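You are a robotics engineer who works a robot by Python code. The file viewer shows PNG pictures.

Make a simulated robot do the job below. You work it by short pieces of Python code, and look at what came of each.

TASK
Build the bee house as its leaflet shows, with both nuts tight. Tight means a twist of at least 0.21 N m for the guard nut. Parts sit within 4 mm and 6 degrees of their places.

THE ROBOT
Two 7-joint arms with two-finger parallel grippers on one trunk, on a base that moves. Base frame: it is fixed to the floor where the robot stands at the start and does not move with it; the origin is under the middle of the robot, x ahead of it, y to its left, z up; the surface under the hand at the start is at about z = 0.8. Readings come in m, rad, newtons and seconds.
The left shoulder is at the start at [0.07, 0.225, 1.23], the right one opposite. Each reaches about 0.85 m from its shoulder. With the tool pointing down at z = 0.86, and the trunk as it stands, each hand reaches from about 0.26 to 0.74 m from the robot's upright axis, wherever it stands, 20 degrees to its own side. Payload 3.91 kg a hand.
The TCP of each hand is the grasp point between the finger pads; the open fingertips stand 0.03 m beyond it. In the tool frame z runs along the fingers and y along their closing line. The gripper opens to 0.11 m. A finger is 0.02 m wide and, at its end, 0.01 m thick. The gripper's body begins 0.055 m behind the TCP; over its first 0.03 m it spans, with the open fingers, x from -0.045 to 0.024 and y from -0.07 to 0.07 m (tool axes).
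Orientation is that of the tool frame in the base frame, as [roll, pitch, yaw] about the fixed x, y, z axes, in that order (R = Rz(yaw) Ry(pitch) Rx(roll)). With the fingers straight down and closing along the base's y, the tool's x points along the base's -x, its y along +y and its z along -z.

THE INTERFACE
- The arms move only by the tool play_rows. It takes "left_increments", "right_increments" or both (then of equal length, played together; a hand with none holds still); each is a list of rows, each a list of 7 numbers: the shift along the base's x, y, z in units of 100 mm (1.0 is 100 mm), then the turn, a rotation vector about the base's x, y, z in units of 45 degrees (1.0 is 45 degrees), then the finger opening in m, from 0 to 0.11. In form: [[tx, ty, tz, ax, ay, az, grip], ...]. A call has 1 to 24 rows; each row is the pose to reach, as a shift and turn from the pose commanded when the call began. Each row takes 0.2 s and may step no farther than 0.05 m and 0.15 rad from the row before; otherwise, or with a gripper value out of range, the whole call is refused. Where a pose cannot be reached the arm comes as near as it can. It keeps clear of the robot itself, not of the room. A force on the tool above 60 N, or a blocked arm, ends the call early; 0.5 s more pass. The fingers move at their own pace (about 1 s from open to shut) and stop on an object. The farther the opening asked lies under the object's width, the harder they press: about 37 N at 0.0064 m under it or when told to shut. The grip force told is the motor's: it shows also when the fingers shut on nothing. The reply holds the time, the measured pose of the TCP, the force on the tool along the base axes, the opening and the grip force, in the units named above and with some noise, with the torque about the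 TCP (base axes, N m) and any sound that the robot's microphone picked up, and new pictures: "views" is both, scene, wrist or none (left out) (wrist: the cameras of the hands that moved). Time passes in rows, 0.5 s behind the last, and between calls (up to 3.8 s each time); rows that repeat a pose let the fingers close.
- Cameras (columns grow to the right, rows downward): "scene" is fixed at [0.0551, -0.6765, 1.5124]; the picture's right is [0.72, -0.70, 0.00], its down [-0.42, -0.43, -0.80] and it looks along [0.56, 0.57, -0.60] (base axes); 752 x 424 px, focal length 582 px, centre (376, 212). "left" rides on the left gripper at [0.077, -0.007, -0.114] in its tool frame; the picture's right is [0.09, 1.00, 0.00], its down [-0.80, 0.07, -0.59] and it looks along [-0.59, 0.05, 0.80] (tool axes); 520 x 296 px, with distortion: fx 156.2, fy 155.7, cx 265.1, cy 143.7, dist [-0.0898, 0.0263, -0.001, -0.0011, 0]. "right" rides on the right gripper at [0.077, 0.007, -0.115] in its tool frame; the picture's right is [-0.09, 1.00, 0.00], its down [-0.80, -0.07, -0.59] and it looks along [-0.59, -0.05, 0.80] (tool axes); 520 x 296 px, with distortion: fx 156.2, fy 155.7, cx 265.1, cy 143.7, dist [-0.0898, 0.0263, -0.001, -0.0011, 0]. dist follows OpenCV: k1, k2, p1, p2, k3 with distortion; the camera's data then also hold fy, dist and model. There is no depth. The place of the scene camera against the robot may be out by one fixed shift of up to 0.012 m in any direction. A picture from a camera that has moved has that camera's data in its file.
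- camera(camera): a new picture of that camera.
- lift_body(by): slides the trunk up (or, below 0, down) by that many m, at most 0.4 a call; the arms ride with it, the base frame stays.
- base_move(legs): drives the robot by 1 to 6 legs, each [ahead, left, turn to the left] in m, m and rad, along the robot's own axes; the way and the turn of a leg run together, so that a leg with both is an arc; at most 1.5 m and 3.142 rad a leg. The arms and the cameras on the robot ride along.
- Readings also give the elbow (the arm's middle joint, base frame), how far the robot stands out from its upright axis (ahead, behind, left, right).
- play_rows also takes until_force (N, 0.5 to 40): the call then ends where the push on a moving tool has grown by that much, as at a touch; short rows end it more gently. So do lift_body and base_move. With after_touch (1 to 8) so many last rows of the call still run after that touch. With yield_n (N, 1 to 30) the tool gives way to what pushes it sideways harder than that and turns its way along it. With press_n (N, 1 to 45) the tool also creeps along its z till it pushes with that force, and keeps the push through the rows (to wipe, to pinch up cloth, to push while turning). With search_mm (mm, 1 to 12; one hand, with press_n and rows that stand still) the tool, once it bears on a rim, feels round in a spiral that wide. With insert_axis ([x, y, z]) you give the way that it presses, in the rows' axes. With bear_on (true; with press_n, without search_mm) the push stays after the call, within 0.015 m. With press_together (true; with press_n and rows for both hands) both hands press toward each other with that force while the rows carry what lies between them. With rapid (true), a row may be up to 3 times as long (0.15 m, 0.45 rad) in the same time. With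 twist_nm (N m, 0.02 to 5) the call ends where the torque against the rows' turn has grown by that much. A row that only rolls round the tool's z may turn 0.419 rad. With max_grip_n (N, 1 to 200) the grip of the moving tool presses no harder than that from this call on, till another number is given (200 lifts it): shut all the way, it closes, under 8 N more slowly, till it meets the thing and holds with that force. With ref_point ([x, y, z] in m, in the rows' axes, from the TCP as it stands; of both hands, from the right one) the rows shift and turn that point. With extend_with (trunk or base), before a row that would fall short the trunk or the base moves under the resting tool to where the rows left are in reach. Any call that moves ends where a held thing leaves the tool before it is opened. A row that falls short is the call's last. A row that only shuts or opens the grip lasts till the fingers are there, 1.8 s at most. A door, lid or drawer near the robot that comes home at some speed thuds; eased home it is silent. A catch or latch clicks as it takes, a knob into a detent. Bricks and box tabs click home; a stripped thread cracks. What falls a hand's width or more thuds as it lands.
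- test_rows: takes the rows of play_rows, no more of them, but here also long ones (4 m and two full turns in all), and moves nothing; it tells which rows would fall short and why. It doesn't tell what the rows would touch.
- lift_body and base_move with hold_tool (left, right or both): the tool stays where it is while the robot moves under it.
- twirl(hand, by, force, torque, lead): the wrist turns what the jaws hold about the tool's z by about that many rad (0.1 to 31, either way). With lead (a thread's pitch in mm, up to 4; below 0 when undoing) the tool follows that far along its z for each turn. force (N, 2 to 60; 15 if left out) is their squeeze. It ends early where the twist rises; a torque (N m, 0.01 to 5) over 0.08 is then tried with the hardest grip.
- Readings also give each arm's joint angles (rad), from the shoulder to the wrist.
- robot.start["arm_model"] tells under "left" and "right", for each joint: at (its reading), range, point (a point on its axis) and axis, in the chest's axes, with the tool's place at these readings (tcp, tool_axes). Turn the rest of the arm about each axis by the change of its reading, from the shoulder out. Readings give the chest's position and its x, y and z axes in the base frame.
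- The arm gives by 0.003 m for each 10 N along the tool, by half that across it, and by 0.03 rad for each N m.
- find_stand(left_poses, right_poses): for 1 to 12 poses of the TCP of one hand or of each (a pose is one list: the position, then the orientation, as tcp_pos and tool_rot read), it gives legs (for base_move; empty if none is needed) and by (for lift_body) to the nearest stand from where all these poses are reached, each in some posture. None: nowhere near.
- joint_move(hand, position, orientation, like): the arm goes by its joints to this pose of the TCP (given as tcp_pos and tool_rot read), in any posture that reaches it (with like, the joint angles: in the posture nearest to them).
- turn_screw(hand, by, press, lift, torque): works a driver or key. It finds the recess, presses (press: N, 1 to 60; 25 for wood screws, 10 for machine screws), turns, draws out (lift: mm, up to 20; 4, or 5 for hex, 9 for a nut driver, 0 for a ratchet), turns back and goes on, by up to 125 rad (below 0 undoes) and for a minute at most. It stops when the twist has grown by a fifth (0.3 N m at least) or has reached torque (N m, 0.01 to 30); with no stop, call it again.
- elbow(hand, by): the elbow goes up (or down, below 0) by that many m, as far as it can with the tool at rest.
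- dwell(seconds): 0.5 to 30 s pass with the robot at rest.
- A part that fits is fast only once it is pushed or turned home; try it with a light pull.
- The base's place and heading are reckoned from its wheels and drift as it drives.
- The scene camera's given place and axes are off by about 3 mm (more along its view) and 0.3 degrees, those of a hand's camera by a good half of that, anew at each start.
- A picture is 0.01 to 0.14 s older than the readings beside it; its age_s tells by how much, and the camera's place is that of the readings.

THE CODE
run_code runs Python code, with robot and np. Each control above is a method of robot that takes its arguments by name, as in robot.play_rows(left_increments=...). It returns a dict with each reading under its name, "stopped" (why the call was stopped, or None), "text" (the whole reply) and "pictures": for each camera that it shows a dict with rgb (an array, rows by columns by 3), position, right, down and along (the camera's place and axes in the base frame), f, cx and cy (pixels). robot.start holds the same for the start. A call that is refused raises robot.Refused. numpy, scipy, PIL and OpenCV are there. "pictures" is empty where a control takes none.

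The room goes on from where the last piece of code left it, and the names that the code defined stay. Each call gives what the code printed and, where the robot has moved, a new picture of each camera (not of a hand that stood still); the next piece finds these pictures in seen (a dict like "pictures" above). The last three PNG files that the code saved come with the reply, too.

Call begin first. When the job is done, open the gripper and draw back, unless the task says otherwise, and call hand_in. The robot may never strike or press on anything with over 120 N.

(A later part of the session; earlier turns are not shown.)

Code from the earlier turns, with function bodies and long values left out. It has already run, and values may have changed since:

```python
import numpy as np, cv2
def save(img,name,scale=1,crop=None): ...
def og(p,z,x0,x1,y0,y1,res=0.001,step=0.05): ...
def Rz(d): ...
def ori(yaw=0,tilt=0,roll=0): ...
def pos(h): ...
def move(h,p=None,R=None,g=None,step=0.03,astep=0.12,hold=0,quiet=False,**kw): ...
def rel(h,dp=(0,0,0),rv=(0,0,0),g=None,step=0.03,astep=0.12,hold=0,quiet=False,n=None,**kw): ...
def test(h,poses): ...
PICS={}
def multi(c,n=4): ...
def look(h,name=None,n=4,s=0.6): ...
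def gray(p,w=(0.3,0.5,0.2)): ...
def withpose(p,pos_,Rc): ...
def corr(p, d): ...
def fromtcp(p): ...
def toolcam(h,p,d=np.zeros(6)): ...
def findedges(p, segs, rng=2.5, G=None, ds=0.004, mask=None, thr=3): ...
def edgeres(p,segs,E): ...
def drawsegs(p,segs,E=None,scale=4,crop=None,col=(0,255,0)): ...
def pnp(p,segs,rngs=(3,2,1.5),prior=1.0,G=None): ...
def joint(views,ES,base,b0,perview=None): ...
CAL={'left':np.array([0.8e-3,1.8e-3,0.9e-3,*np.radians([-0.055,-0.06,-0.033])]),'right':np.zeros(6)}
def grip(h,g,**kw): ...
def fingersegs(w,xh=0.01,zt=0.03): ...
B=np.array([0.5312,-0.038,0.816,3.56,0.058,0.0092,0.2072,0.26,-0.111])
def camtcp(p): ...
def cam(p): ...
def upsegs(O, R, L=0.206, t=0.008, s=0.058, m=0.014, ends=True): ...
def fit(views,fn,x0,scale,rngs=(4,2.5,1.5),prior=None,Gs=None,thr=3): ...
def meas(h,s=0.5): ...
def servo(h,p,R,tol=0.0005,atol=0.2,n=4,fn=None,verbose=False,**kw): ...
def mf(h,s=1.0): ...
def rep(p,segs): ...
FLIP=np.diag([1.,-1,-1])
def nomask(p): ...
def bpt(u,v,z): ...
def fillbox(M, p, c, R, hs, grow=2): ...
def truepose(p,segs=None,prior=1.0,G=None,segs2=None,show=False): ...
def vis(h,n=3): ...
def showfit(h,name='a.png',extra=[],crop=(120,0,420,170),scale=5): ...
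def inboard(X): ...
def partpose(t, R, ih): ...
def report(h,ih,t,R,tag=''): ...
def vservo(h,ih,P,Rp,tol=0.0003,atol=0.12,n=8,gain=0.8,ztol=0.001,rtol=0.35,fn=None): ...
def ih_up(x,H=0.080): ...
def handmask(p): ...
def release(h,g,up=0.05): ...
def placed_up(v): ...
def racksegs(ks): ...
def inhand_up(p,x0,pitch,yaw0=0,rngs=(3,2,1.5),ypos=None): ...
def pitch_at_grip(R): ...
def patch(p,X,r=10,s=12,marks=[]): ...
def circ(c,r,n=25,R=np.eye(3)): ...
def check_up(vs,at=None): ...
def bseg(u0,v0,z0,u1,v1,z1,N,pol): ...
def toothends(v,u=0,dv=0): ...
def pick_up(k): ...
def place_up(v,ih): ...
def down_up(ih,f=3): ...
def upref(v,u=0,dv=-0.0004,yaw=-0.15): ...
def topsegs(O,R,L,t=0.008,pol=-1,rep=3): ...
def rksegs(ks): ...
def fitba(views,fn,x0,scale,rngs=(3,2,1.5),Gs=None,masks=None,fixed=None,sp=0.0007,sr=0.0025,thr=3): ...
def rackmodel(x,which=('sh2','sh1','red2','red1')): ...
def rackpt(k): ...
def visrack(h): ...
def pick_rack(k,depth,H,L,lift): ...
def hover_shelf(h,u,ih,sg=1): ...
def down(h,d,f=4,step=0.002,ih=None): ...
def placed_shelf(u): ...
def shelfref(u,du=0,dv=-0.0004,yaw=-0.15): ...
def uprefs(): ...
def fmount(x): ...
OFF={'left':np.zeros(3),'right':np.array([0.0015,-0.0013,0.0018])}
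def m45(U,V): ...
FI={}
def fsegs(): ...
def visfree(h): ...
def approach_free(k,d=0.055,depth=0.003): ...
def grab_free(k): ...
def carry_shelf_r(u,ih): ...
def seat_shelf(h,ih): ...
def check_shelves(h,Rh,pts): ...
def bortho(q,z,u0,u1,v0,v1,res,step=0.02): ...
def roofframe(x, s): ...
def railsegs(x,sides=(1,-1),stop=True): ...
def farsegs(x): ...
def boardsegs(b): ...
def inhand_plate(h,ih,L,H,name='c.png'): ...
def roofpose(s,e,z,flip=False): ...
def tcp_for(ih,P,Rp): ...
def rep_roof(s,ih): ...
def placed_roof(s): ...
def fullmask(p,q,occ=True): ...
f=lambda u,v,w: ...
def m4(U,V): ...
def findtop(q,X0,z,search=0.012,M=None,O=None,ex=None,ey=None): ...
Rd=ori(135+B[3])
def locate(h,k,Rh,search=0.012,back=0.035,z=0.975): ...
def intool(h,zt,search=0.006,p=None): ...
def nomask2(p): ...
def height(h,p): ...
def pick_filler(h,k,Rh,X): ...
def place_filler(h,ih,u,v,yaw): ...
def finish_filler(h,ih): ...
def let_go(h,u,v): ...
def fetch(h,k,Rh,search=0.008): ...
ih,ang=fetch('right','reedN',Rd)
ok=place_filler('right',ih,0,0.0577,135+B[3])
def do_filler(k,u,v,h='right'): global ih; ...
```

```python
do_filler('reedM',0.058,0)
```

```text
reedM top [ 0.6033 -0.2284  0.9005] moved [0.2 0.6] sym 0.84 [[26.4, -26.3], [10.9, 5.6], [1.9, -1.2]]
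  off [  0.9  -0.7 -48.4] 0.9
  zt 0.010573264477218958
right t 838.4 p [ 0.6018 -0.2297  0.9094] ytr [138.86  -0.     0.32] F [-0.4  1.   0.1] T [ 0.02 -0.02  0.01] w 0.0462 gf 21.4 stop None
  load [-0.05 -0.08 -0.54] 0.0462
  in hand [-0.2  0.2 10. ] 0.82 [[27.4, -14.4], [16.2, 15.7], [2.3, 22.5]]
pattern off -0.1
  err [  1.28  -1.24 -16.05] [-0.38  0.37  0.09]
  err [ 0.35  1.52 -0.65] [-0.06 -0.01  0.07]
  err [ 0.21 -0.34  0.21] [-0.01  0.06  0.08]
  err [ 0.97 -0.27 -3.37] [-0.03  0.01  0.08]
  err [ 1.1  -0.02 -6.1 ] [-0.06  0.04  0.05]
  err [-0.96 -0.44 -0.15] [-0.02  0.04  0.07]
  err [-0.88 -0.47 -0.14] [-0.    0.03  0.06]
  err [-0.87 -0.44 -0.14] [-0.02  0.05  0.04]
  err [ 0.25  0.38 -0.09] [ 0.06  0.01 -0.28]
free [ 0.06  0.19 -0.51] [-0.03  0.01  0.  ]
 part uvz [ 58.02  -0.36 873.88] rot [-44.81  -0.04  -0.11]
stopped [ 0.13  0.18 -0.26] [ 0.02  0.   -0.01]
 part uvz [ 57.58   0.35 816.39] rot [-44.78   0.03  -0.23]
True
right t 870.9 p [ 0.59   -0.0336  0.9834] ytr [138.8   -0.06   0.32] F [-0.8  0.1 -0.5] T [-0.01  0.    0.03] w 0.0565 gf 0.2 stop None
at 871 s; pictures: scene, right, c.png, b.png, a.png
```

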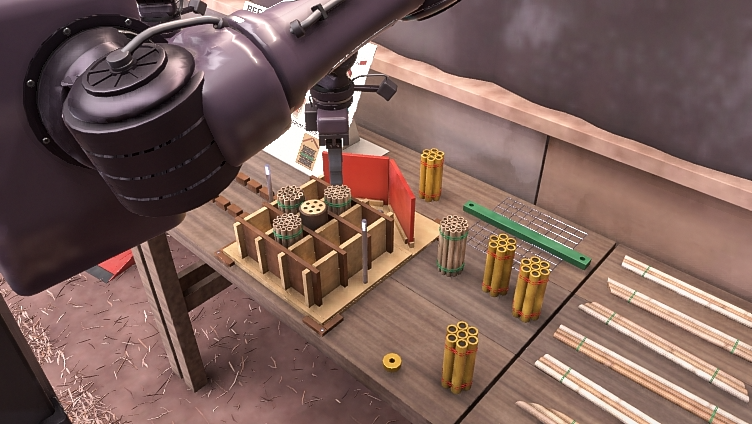

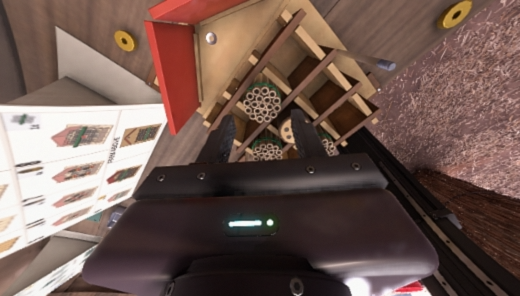

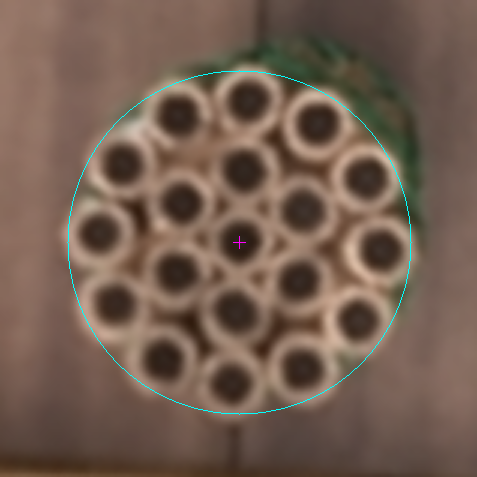

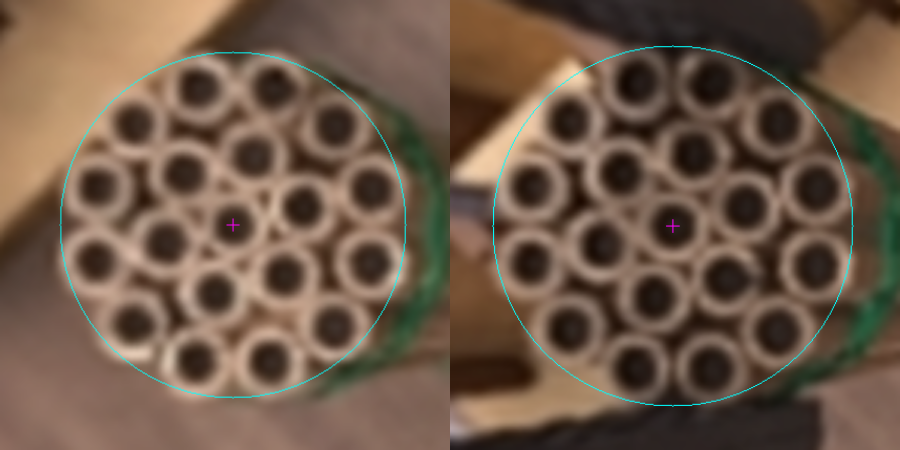

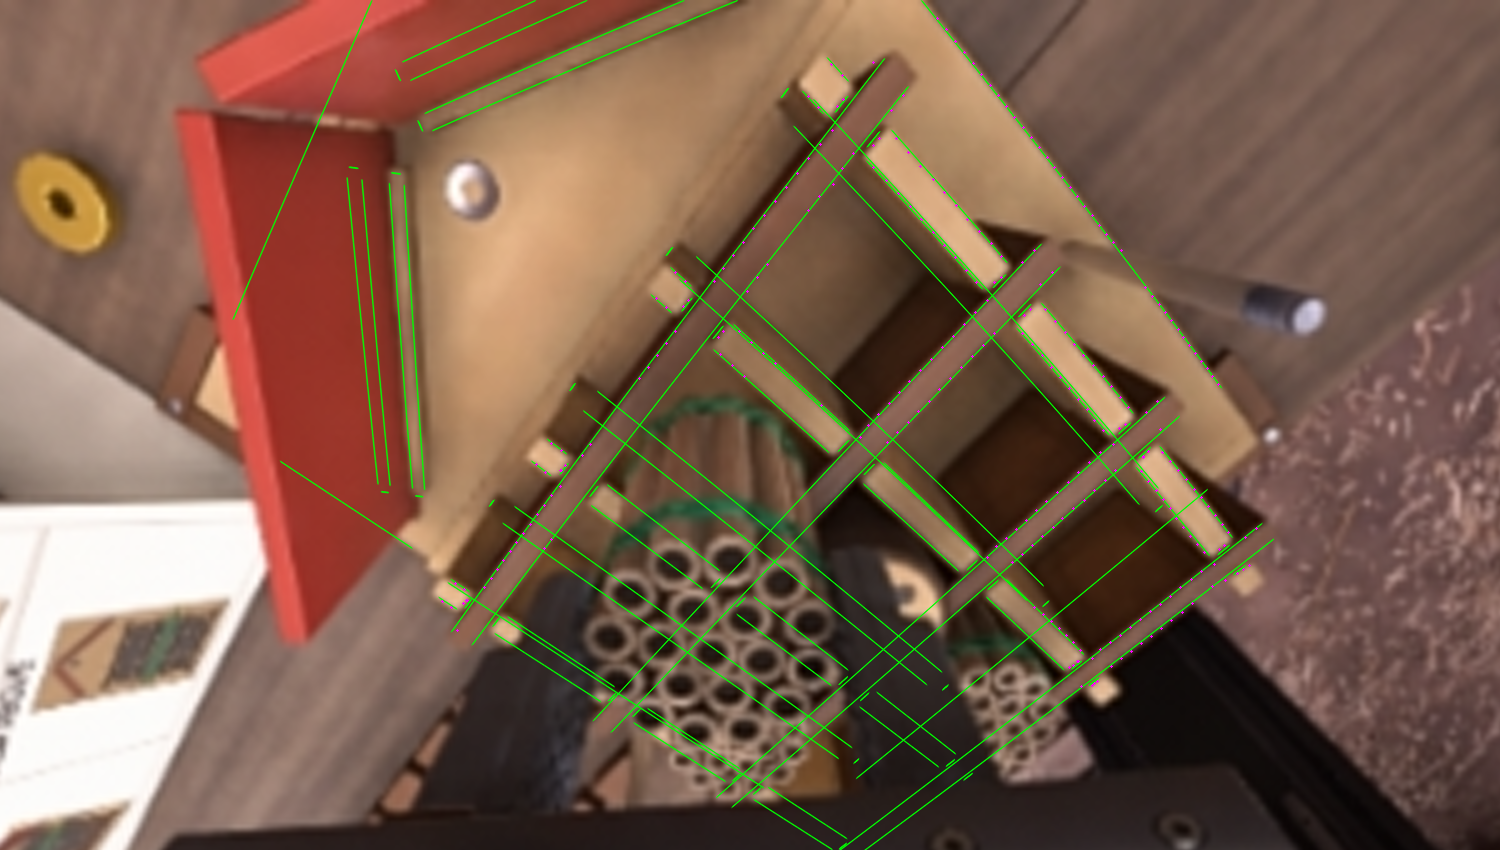

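```python
do_filler('reedF',0,-0.058)
```

```text
reedF top [ 0.6795 -0.2239  0.9005] moved [-0.7  0.6] sym 0.85 [[31.8, -26.5], [11.1, 4.0], [3.9, 2.1]]
  off [  2.9  -1.9 -47.7] 0.87
  off [ -0.4   0.7 -48.3] 0.89
  zt 0.01192053077235744
right t 882.2 p [ 0.681  -0.2248  0.9119] ytr [138.8    0.23  -0.15] F [ 0.3 -1.1 -1. ] T [0.   0.   0.01] w 0.0463 gf 21.4 stop None
  load [-0.33 -0.06 -0.68] 0.0463
  in hand [-2.   0.2 11.9] 0.89 [[31.1, -15.1], [18.4, 14.0], [2.1, 19.3]]
pattern off 0.0
  err [  2.63  -2.39 -14.81] [-0.22  0.16  0.31]
  err [ 0.23  1.03 -1.35] [ 0.18 -0.28 -0.15]
  err [ 1.16  1.08 -5.3 ] [ 0.14 -0.36 -0.2 ]
  err [-0.15 -0.2   0.1 ] [-0.15 -0.04 -0.2 ]
  err [-0.66  0.25 -1.91] [-0.14 -0.04 -0.21]
  err [-0.42  0.58 -1.49] [0.24 0.27 0.3 ]
  err [-0.23 -0.21 -0.78] [-0.06 -0.11 -0.18]
free [-0.46 -0.06 -0.28] [ 0.    0.03 -0.01]
 part uvz [  0.67 -58.2  874.43] rot [-44.75   0.19  -0.16]
stopped [-0.14  0.   -0.45] [ 0.03  0.   -0.02]
 part uvz [  0.61 -58.28 815.73] rot [-44.76   0.26  -0.15]
True
right t 913.1 p [ 0.5361 -0.0956  0.9854] ytr [138.69   0.46  -0.21] F [-0.5  0.   0.4] T [0.02 0.02 0.01] w 0.0563 gf 0.0 stop None
at 913 s; pictures: scene, right, c.png, b.png, a.png
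```

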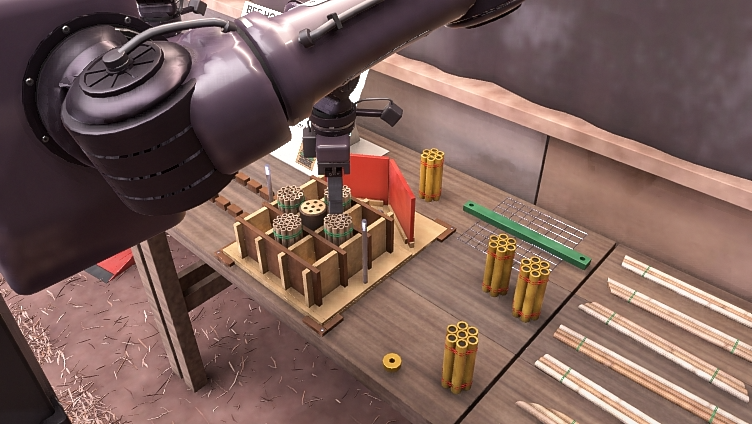

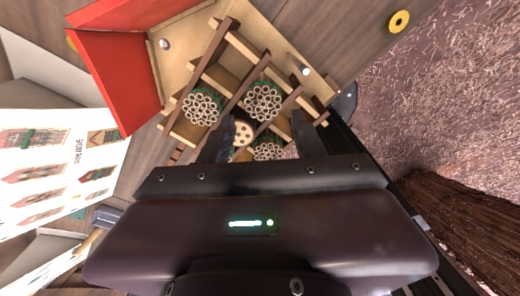

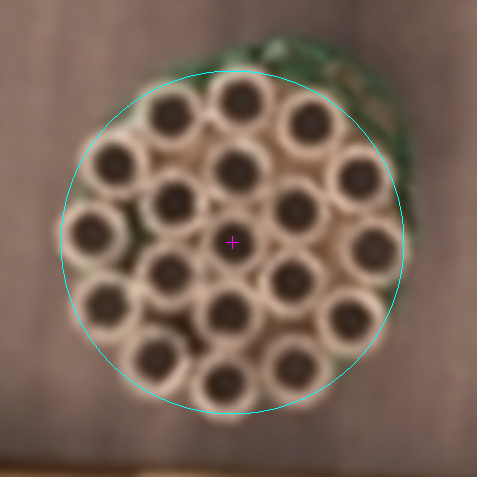

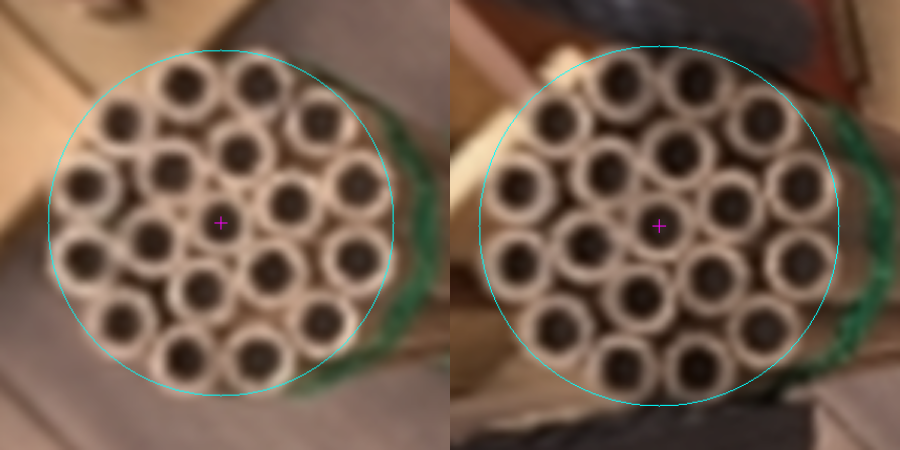

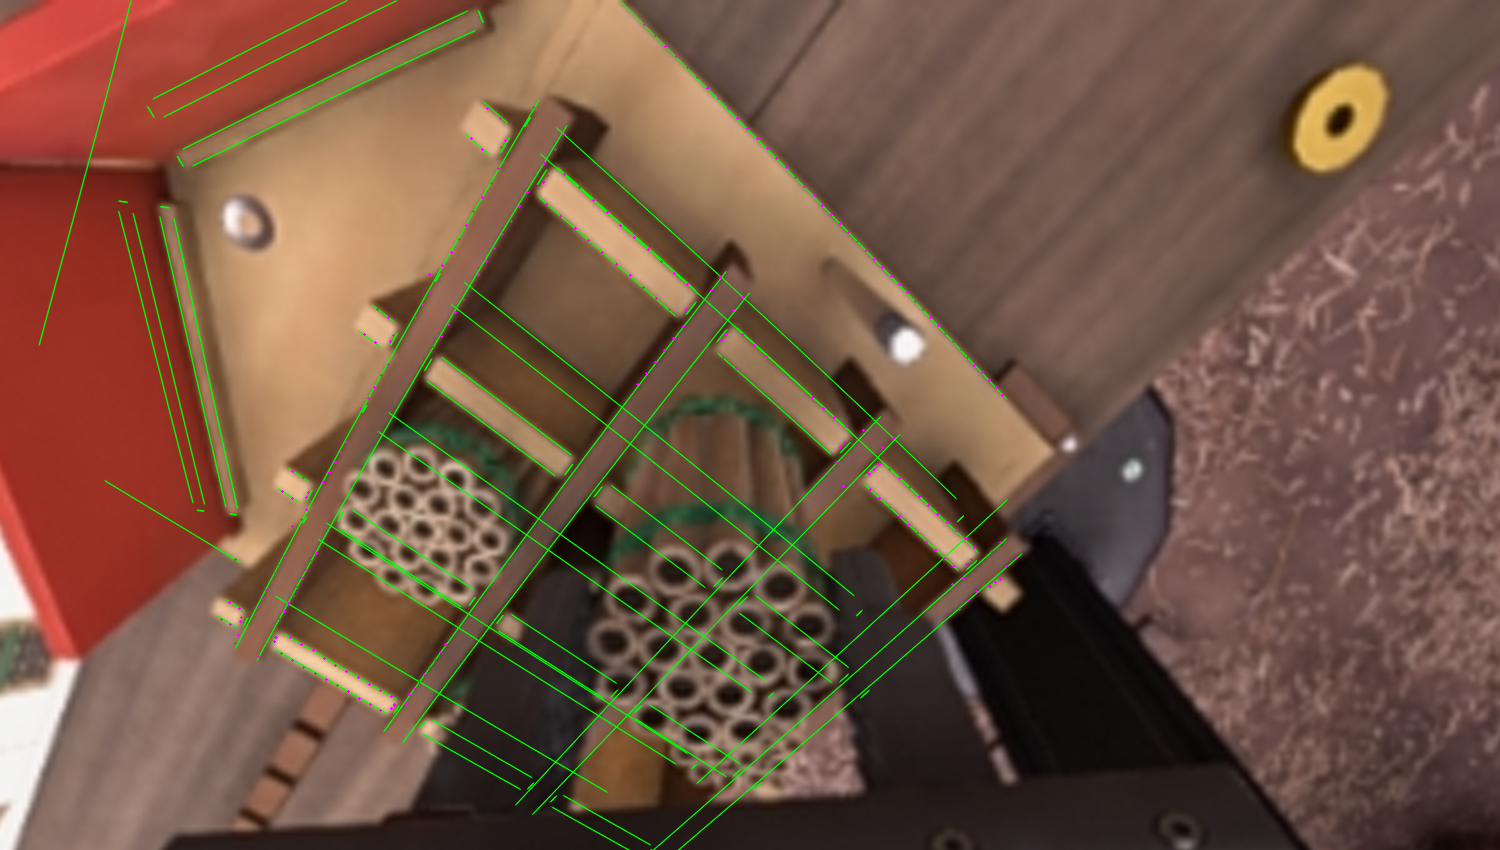

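```python
for P in [bpt(-0.058,0.058,0.925),bpt(-0.058,0.058,1.085),bpt(0.058,0.058,0.925),bpt(0.058,0.058,1.085),np.r_[FI['bamF'][:2],0.91],np.r_[FI['bamF'][:2],1.04],np.r_[FI['bamB'][:2],0.91],np.r_[FI['bamB'][:2],1.085],np.r_[FI['bamN'][:2],1.085]]:
    print(np.round(P,3),end=' '); test('right',[(P,Rd)])
ih,ang=fetch('right','bamN',Rd)
```

```text
[0.47  0.016 0.925] every row is in reach
[0.47  0.016 1.085] every row is in reach
[0.585 0.023 0.925] every row is in reach
[0.585 0.023 1.085] every row is in reach
[ 0.818 -0.054  0.91 ] right hand would fall short: row 1 (row 1: joint 3 at its end (1 is at the shoulder); short by 0.072 m and 0.0 rad; no clear posture reaches the last pose from here; it does with the base 0.1 m ahead and 0.0 to the left; with extend_with the robot looks for a place from which the rows are in reach)
[ 0.818 -0.054  1.04 ] right hand would fall short: row 1 (row 1: joint 3 at its end (1 is at the shoulder); short by 0.058 m and 0.0 rad; no clear posture reaches the last pose from here; it does with the base 0.1 m ahead and 0.0 to the left; it does with the tool turned by [0.384, -0.349, 0.0] rad about the base axes; with extend_with the robot looks for a place from which the rows are in reach)
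[ 0.687 -0.378  0.91 ] every row is in reach
[ 0.687 -0.378  1.085] every row is in reach
[ 0.504 -0.385  1.085] every row is in reach
bamN top [ 0.5043 -0.3853  0.9005] moved [ 0.5 -0.3] sym 0.92 [[23.7, 7.4], [29.6, -22.1], [26.4, -21.8]]
  off [  0.3   0.  -48.8] 0.9
  zt 0.008597786142541364
right t 924.8 p [ 0.5027 -0.3853  0.908 ] ytr [138.63   0.17   0.03] F [0.1 1.1 0.6] T [ 0.01  0.01 -0.01] w 0.0463 gf 19.8 stop None
  load [ 0.07 -0.12 -0.49] 0.0463
  in hand [0.2 0.1 8.6] 0.77 [[19.5, 10.5], [22.0, -19.7], [20.4, -19.5]]
at 930 s; pictures: scene, right, c.png, b.png
```

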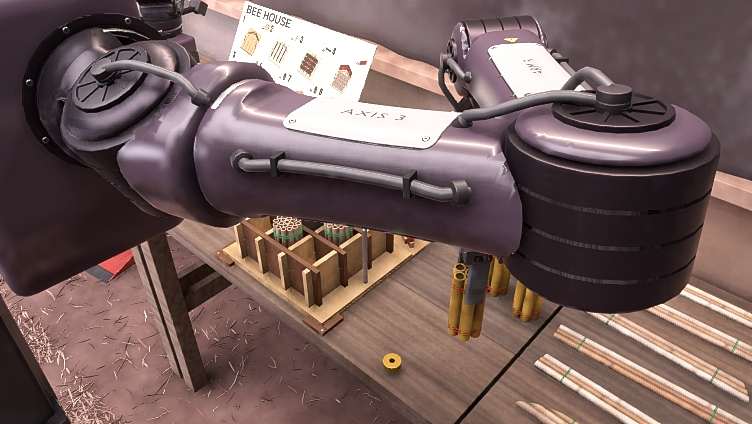

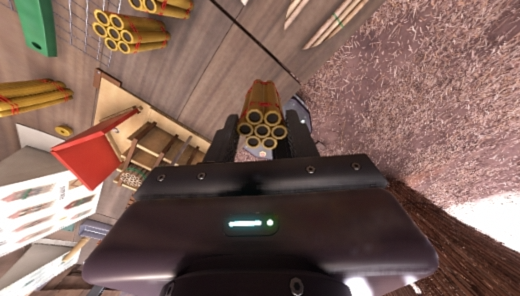

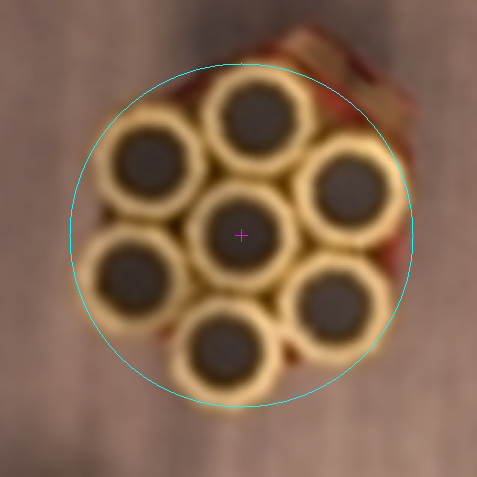

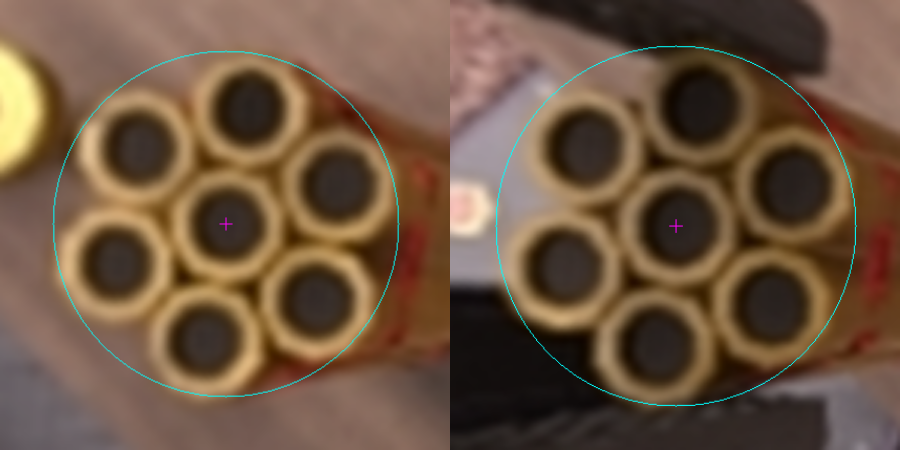

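```python
dy=((B[3]+30-ang[2][1])+30)%60-30; print(dy)
ok=place_filler('right',ih,-0.058,0.0577,135+B[3]+dy); print(ok)
if ok: let_go('right',-0.058,0.058)
```

```text
-4.604835202563095
  err [  1.21   0.02 -18.54] [-0.06  0.09  0.04]
  err [-1.05  1.54  1.08] [-0.11  0.22  0.02]
  err [-0.54 -0.19 -0.36] [-0.08  0.28  0.02]
  err [-1.11 -0.8  -4.17] [-0.13  0.17  0.1 ]
  err [-0.48 -0.81 -7.13] [-0.11  0.22  0.12]
  err [ 0.8   0.66 -0.21] [ 0.55 -0.21  0.13]
  err [0.5  0.55 0.88] [ 0.27  0.05 -0.36]
  err [ 0.87 -0.18 -0.72] [-0.07 -0.33  0.13]
  err [-0.17 -0.2   0.02] [-0.05  0.28  0.14]
free [-0.09  0.08 -0.57] [-0.02  0.    0.01]
 part uvz [-56.98  58.45 873.97] rot [-49.77  -0.41   0.2 ]
stopped [ 0.05  0.03 -0.61] [-0.01 -0.03 -0.01]
 part uvz [-57.7   57.98 816.62] rot [-49.68  -0.3    0.26]
True
right t 959.6 p [0.4713 0.0181 0.9829] ytr [133.71  -0.    -0.03] F [ 0.2  0.2 -0.2] T [ 0.02 -0.01 -0.04] w 0.0559 gf 0.1 stop None
at 960 s; pictures: scene, right, a.png
```

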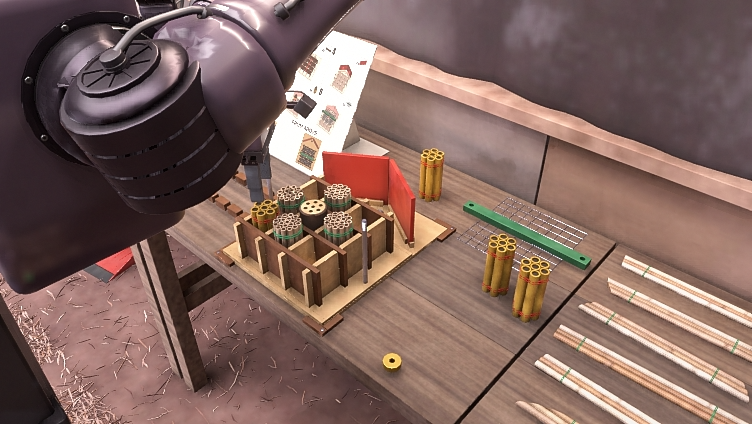

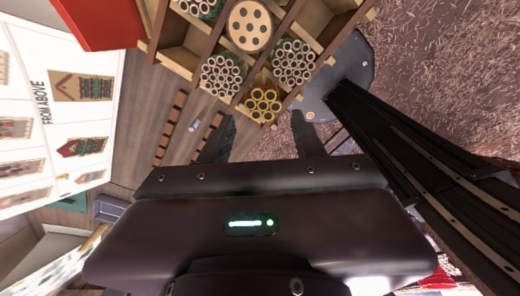

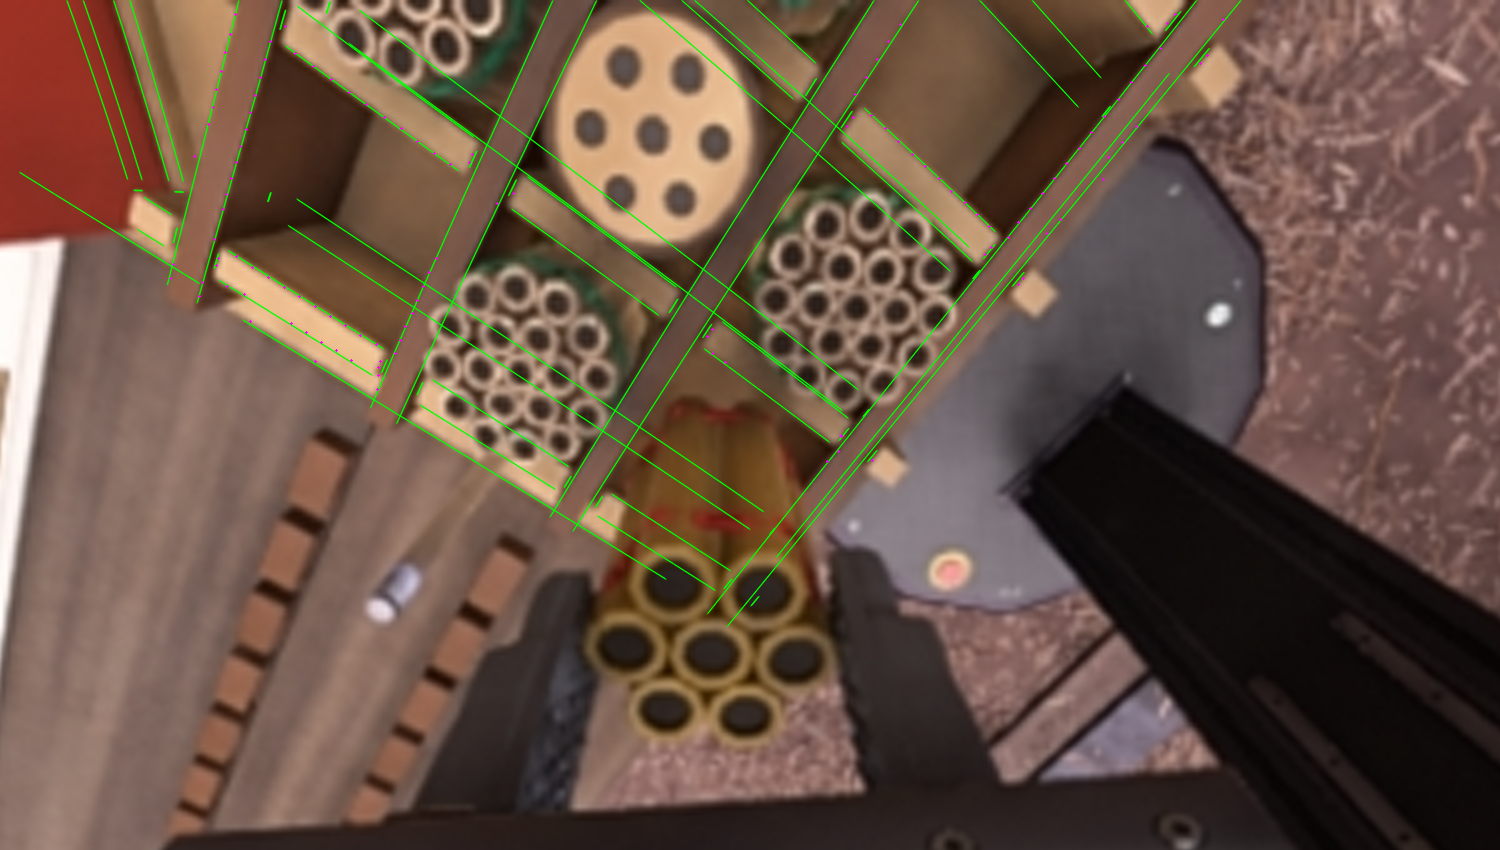

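```python
do_filler('bamA',-0.058,-0.058)
```

```text
bamA top [ 0.6979 -0.309   0.9005] moved [0.9 1. ] sym 0.92 [[21.7, 0.6], [28.7, -29.2], [27.1, -29.4]]
  off [ -1.6  -1.4 -47.9] 0.9
  off [ -0.6  -0.3 -48.1] 0.9
  zt 0.010714673735576108
right t 973.1 p [ 0.6952 -0.3113  0.9112] ytr [138.23  -0.29   0.09] F [ 0.2  0.7 -1.5] T [ 0.01 -0.02  0.  ] w 0.0465 gf 22.1 stop None
  load [-0.31  0.2  -0.34] 0.0465
  in hand [-1.6  0.2 11.1] 0.86 [[25.0, 18.4], [25.3, -12.2], [22.8, -12.0]]
pattern off 2.9
  err [  1.3    1.25 -14.  ] [-0.18 -0.04 -0.02]
  err [-0.49 -1.25  0.83] [-0.19  0.03 -0.01]
  err [-0.84 -0.96 -4.44] [-0.19  0.08 -0.05]
  err [-0.68 -1.38 -8.26] [-0.18 -0.01 -0.04]
  err [-0.92 -0.06  1.01] [ 0.22  0.22 -0.02]
  err [ 0.35 -1.27  0.66] [-0.04 -0.09 -0.02]
  err [ 0.59 -0.79  0.24] [-0.05 -0.09 -0.02]
  err [ 0.07  0.33 -0.15] [-0.04 -0.15 -0.04]
free [-0.03 -0.12 -0.37] [ 0.   -0.01 -0.02]
 part uvz [-57.73 -59.39 872.76] rot [-42.1   -0.28  -0.23]
stopped [-0.19 -0.53  0.7 ] [ 0.01 -0.02  0.02]
 part uvz [-57.12 -59.18 815.21] rot [-42.18  -0.38  -0.24]
True
right t 1006.5 p [ 0.4819 -0.1009  0.9851] ytr [141.5   -0.52   0.32] F [-0.7  0.  -0.4] T [-0.01  0.05  0.02] w 0.0562 gf 0.0 stop None
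at 1006 s; pictures: scene, right, c.png, b.png, a.png
```

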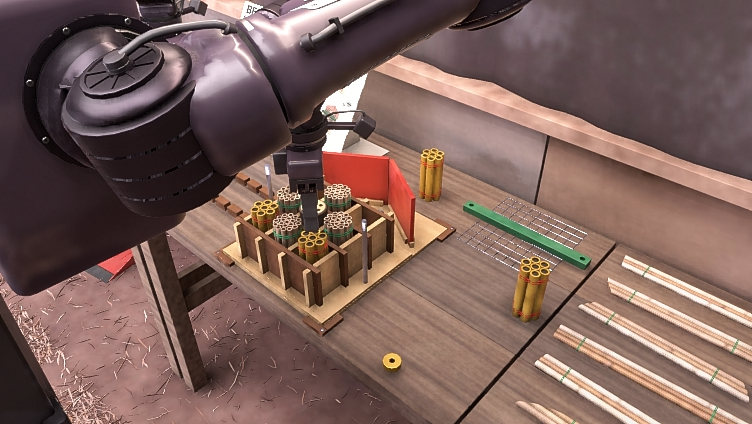

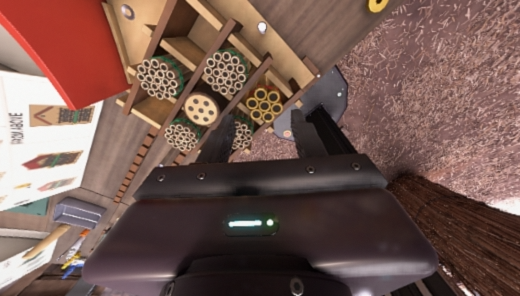

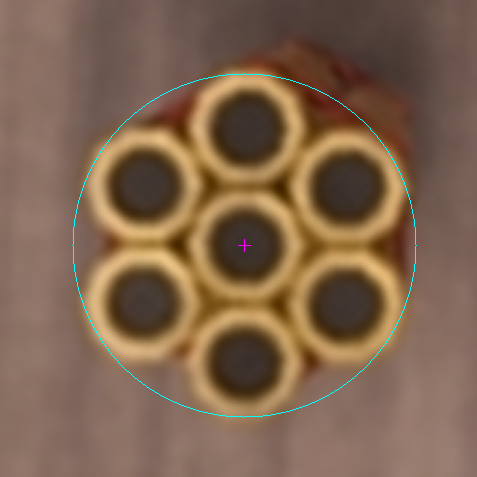

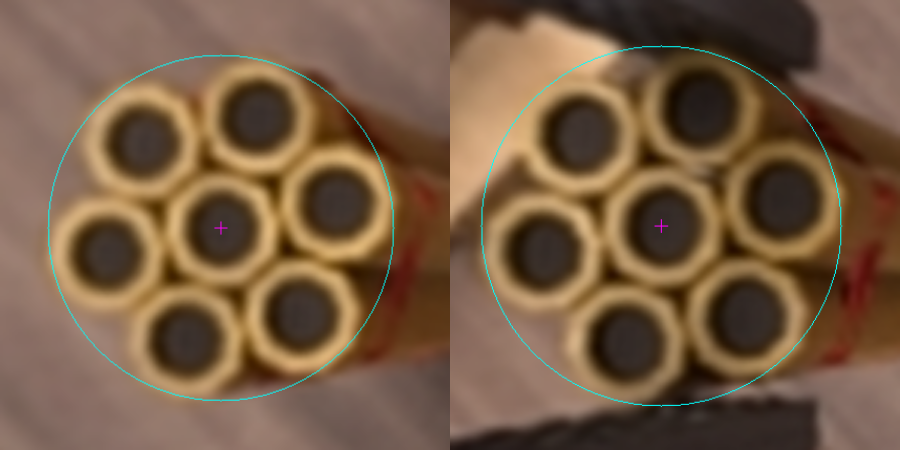

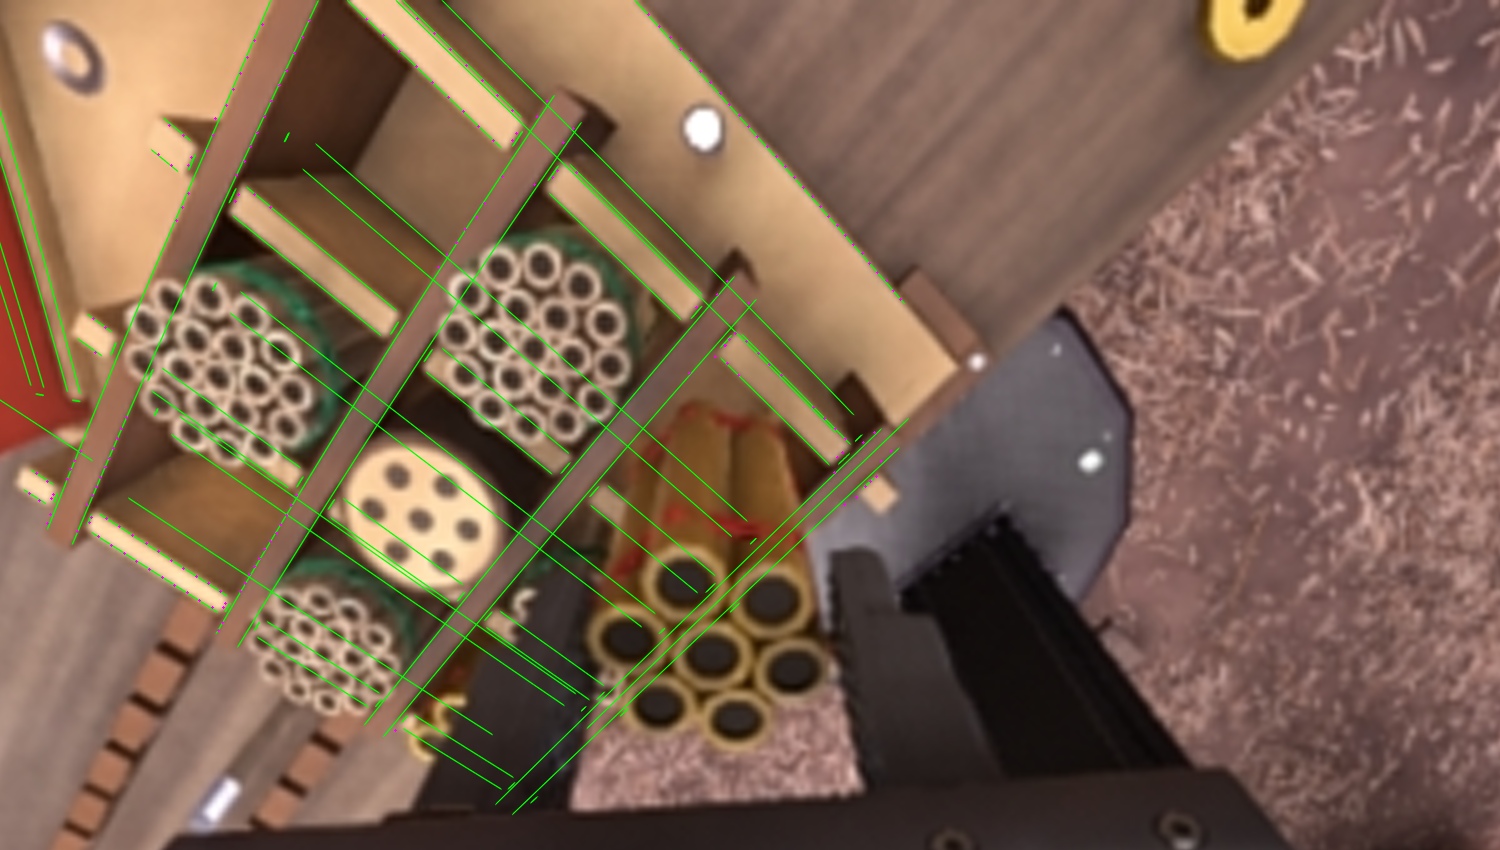

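```python
import inspect
print(FI)
r=robot.camera(camera='scene')
save(r['pictures']['scene']['rgb'],'sc.png',2)
```

```text
{'reedF': array([ 0.6795, -0.2239,  0.9005]), 'reedM': array([ 0.6033, -0.2284,  0.9005]), 'reedN': array([ 0.5267, -0.2337,  0.9005]), 'reed4': array([ 0.5305, -0.3103,  0.9005]), 'log': array([ 0.5872, -0.3773,  0.9005]), 'bamA': array([ 0.6979, -0.309 ,  0.9005]), 'bamB': array([ 0.6873, -0.3784,  0.9005]), 'bamN': array([ 0.5043, -0.3853,  0.9005]), 'bamF': array([ 0.8177, -0.054 ,  0.901 ])}
at 1006 s; pictures: sc.png
```

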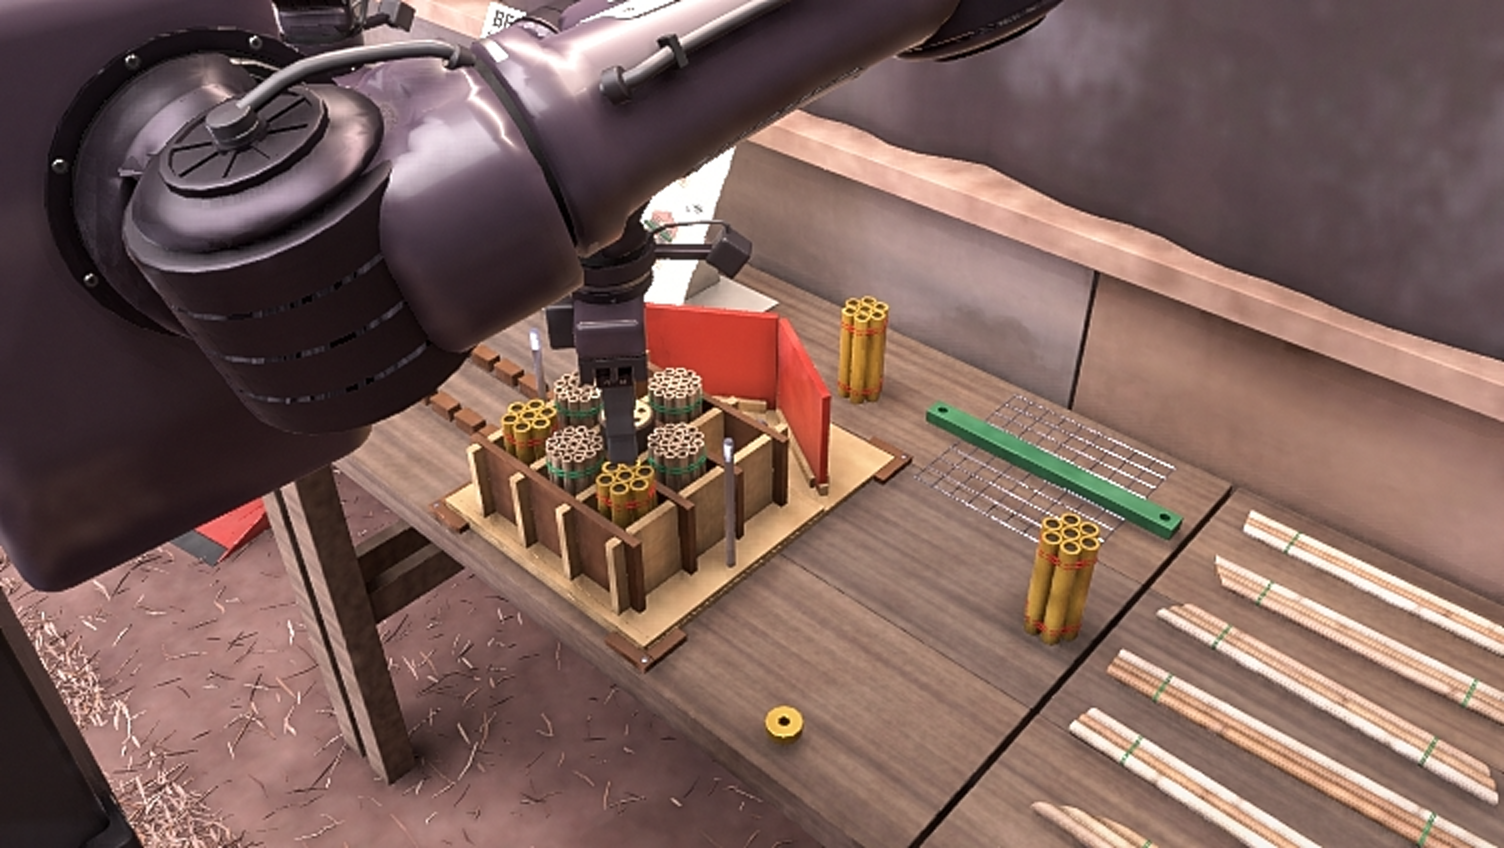

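```python
h='right'
t,R=tcp_for((np.array([0,0,0.01+0.099]),FLIP),bpt(0.058,0.058,0.816),Rz(135+B[3]-180))
test(h,[(np.r_[t[:2],1.085],R),(t,R)])
print(do_filler('bamB',0.058,0.058))
```

```text
every row is in reach
bamB top [ 0.6872 -0.3765  0.9005] moved [-0.1  1.9] sym 0.91 [[19.8, 3.6], [28.4, -27.1], [26.2, -26.9]]
  off [  1.1  -1.8 -49.7] 0.91
  off [  0.7  -0.3 -48.5] 0.93
  zt 0.009653875265321799
right t 1018.7 p [ 0.688  -0.3751  0.9092] ytr [138.63  -0.23   0.09] F [-0.3  0.5 -0.1] T [-0.01  0.    0.02] w 0.0462 gf 21.3 stop None
  load [-0.1   0.01 -0.39] 0.0462
  in hand [-1.4  0.1  9.9] 0.82 [[25.7, 15.6], [25.5, -14.2], [23.9, -14.2]]
pattern off 0.4
  err [  3.6   -1.34 -18.39] [ 0.05 -0.08  0.42]
  err [-1.63 -0.23  0.77] [-0.31  0.2  -0.04]
  err [1.09 0.39 0.62] [ 0.21 -0.13 -0.08]
  err [ 0.38 -0.4  -3.63] [ 0.18 -0.2  -0.07]
  weak fit 141 0.30156161964400874
  err [ 0.81  1.49 -6.24] [ 0.17 -0.13 -0.07]
  err [-0.17 -0.12  0.32] [-0.13  0.15 -0.02]
free [-0.12  0.11 -0.41] [-0.02  0.03  0.01]
  weak fit 123 0.30903124000148546
 part uvz [ 58.12  58.92 871.52] rot [-44.47  -0.1    0.12]
stopped [-0.12  0.07 -0.13] [ 0.03 -0.03  0.  ]
 part uvz [ 57.61  59.06 815.37] rot [-44.43  -0.05   0.28]
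True
right t 1050.4 p [0.5859 0.0252 0.9824] ytr [139.09  -0.23  -0.03] F [-0.1 -0.7  0.8] T [ 0.   -0.01 -0.03] w 0.0563 gf 0.1 stop None
True
at 1050 s; pictures: scene, right, c.png, b.png, a.png
```

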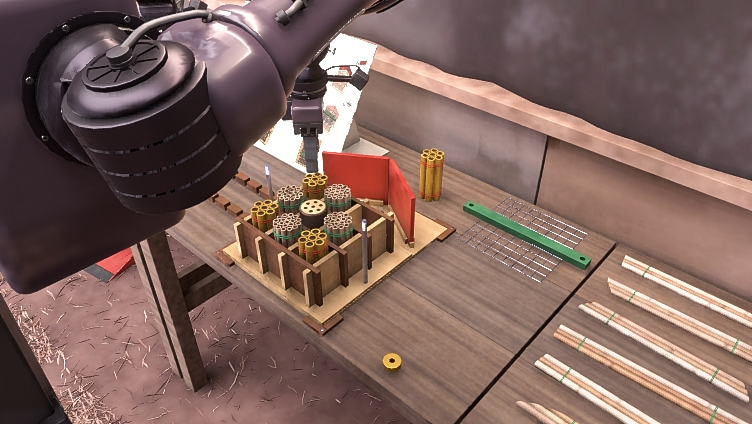

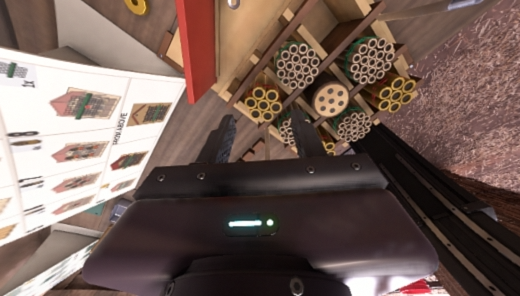

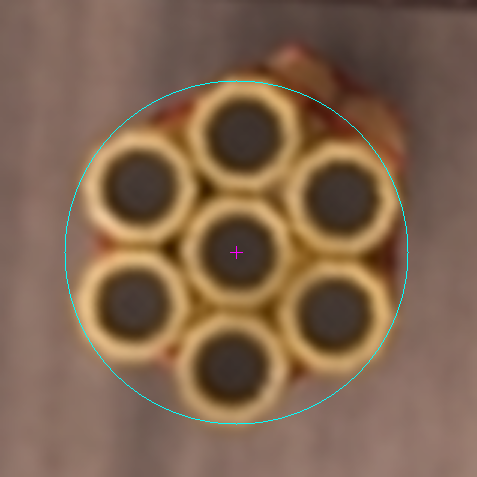

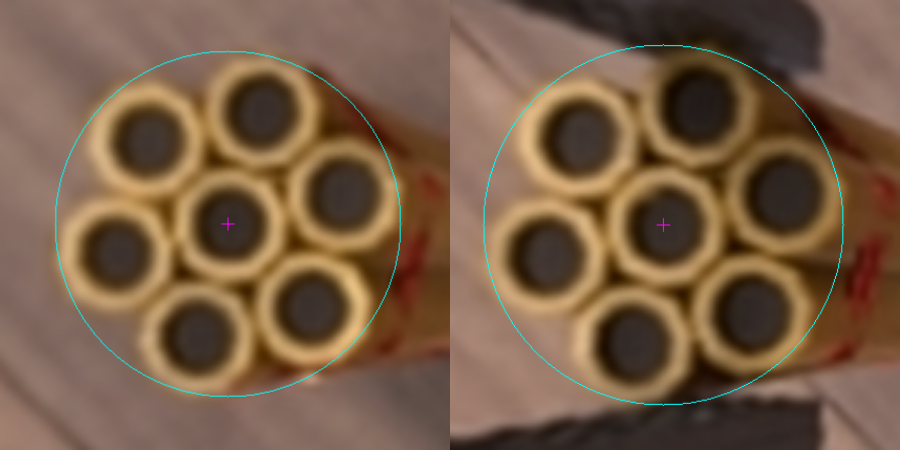

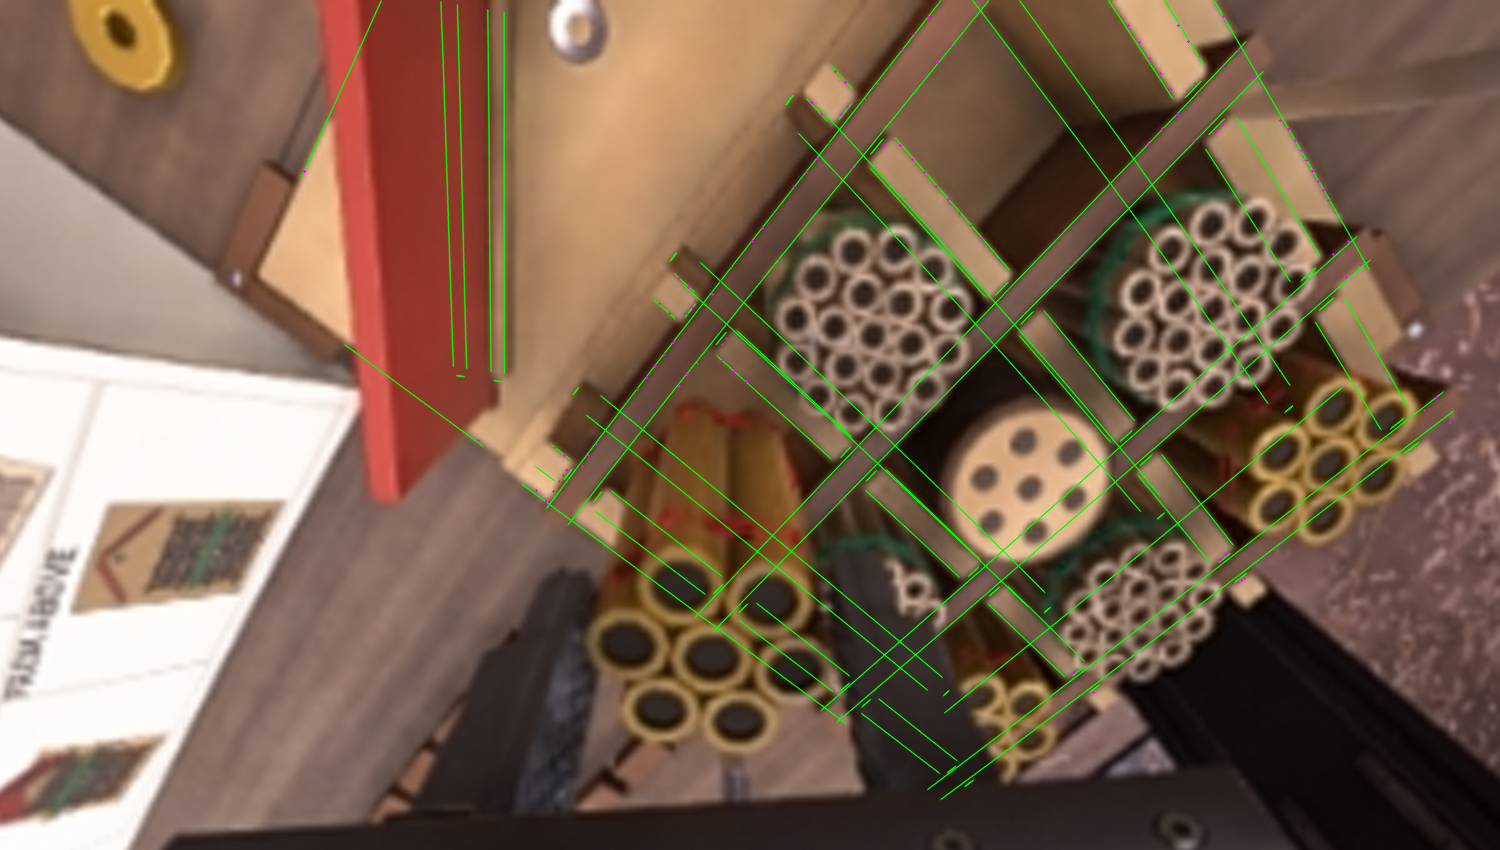

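```python
print(list(PICS.keys()))
h='right'
rel(h,(0,0,0.04),quiet=True)
test(h,[((0.70,-0.27,1.0),ori(180))])
move(h,(0.70,-0.27,1.0),ori(180),g=0.064)
p=look(h,'guard0'); q=cam(p); q['position']=q['position']+OFF[h]
save(og(q,0.818,0.72,0.96,-0.44,-0.10,0.0004,0.02),'a.png')
sc=multi('scene',4); sc['cam']='scene'; PICS['sc_g0']=sc
print(CAL.keys())
qs=cam(sc) if 'scene' in CAL else sc
save(og(qs,0.818,0.72,0.96,-0.44,-0.10,0.0004,0.02),'b.png')
save(sc['rgb'],'c.png',6,(440,180,620,300))
```

```text
['leaf1', 'leaf2', 'leaf3', 'leaf4', 'leaf5', 'L1', 'L2', 'L3', 'base1', 'CL0', 'CL1', 'CL2', 'CL3', 'CL4', 'CL5', 'CL6', 'CL7', 'CL8', 'CL9', 'CL10', 'CL11', 'CL12', 'CL13', 'F40', 'F12', 'F0', 'touch1', 'U0', 'U1', 'U2', 'pick0', 'held0', 'held0b', 'over0', 'held', 'heldb', 'S0', 'S1', 'S2', 'roof0', 'roof1', 'CR0', 'CR1', 'CR2', 'CR3', 'CR4', 'CR5', 'CR6', 'CR7', 'CR8', 'CR9', 'G40', 'G12', 'RS0', 'RS1', 'RS2', 'RS3', 'heldf', 'sc537', 'heldr', 'roofchk1', 'roofchk2']
every row is in reach
right t 1054.0 p [ 0.7013 -0.271   0.9999] ytr [-179.77    0.4    -0.21] F [ 0.1 -0.6 -1. ] T [0.01 0.   0.01] w 0.0645 gf 0.0 stop None
  >> right joints allow a turn about the tool's z of: [3.84, -2.443]
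dict_keys(['left', 'right'])
at 1055 s; pictures: scene, right, a.png, b.png, c.png
```

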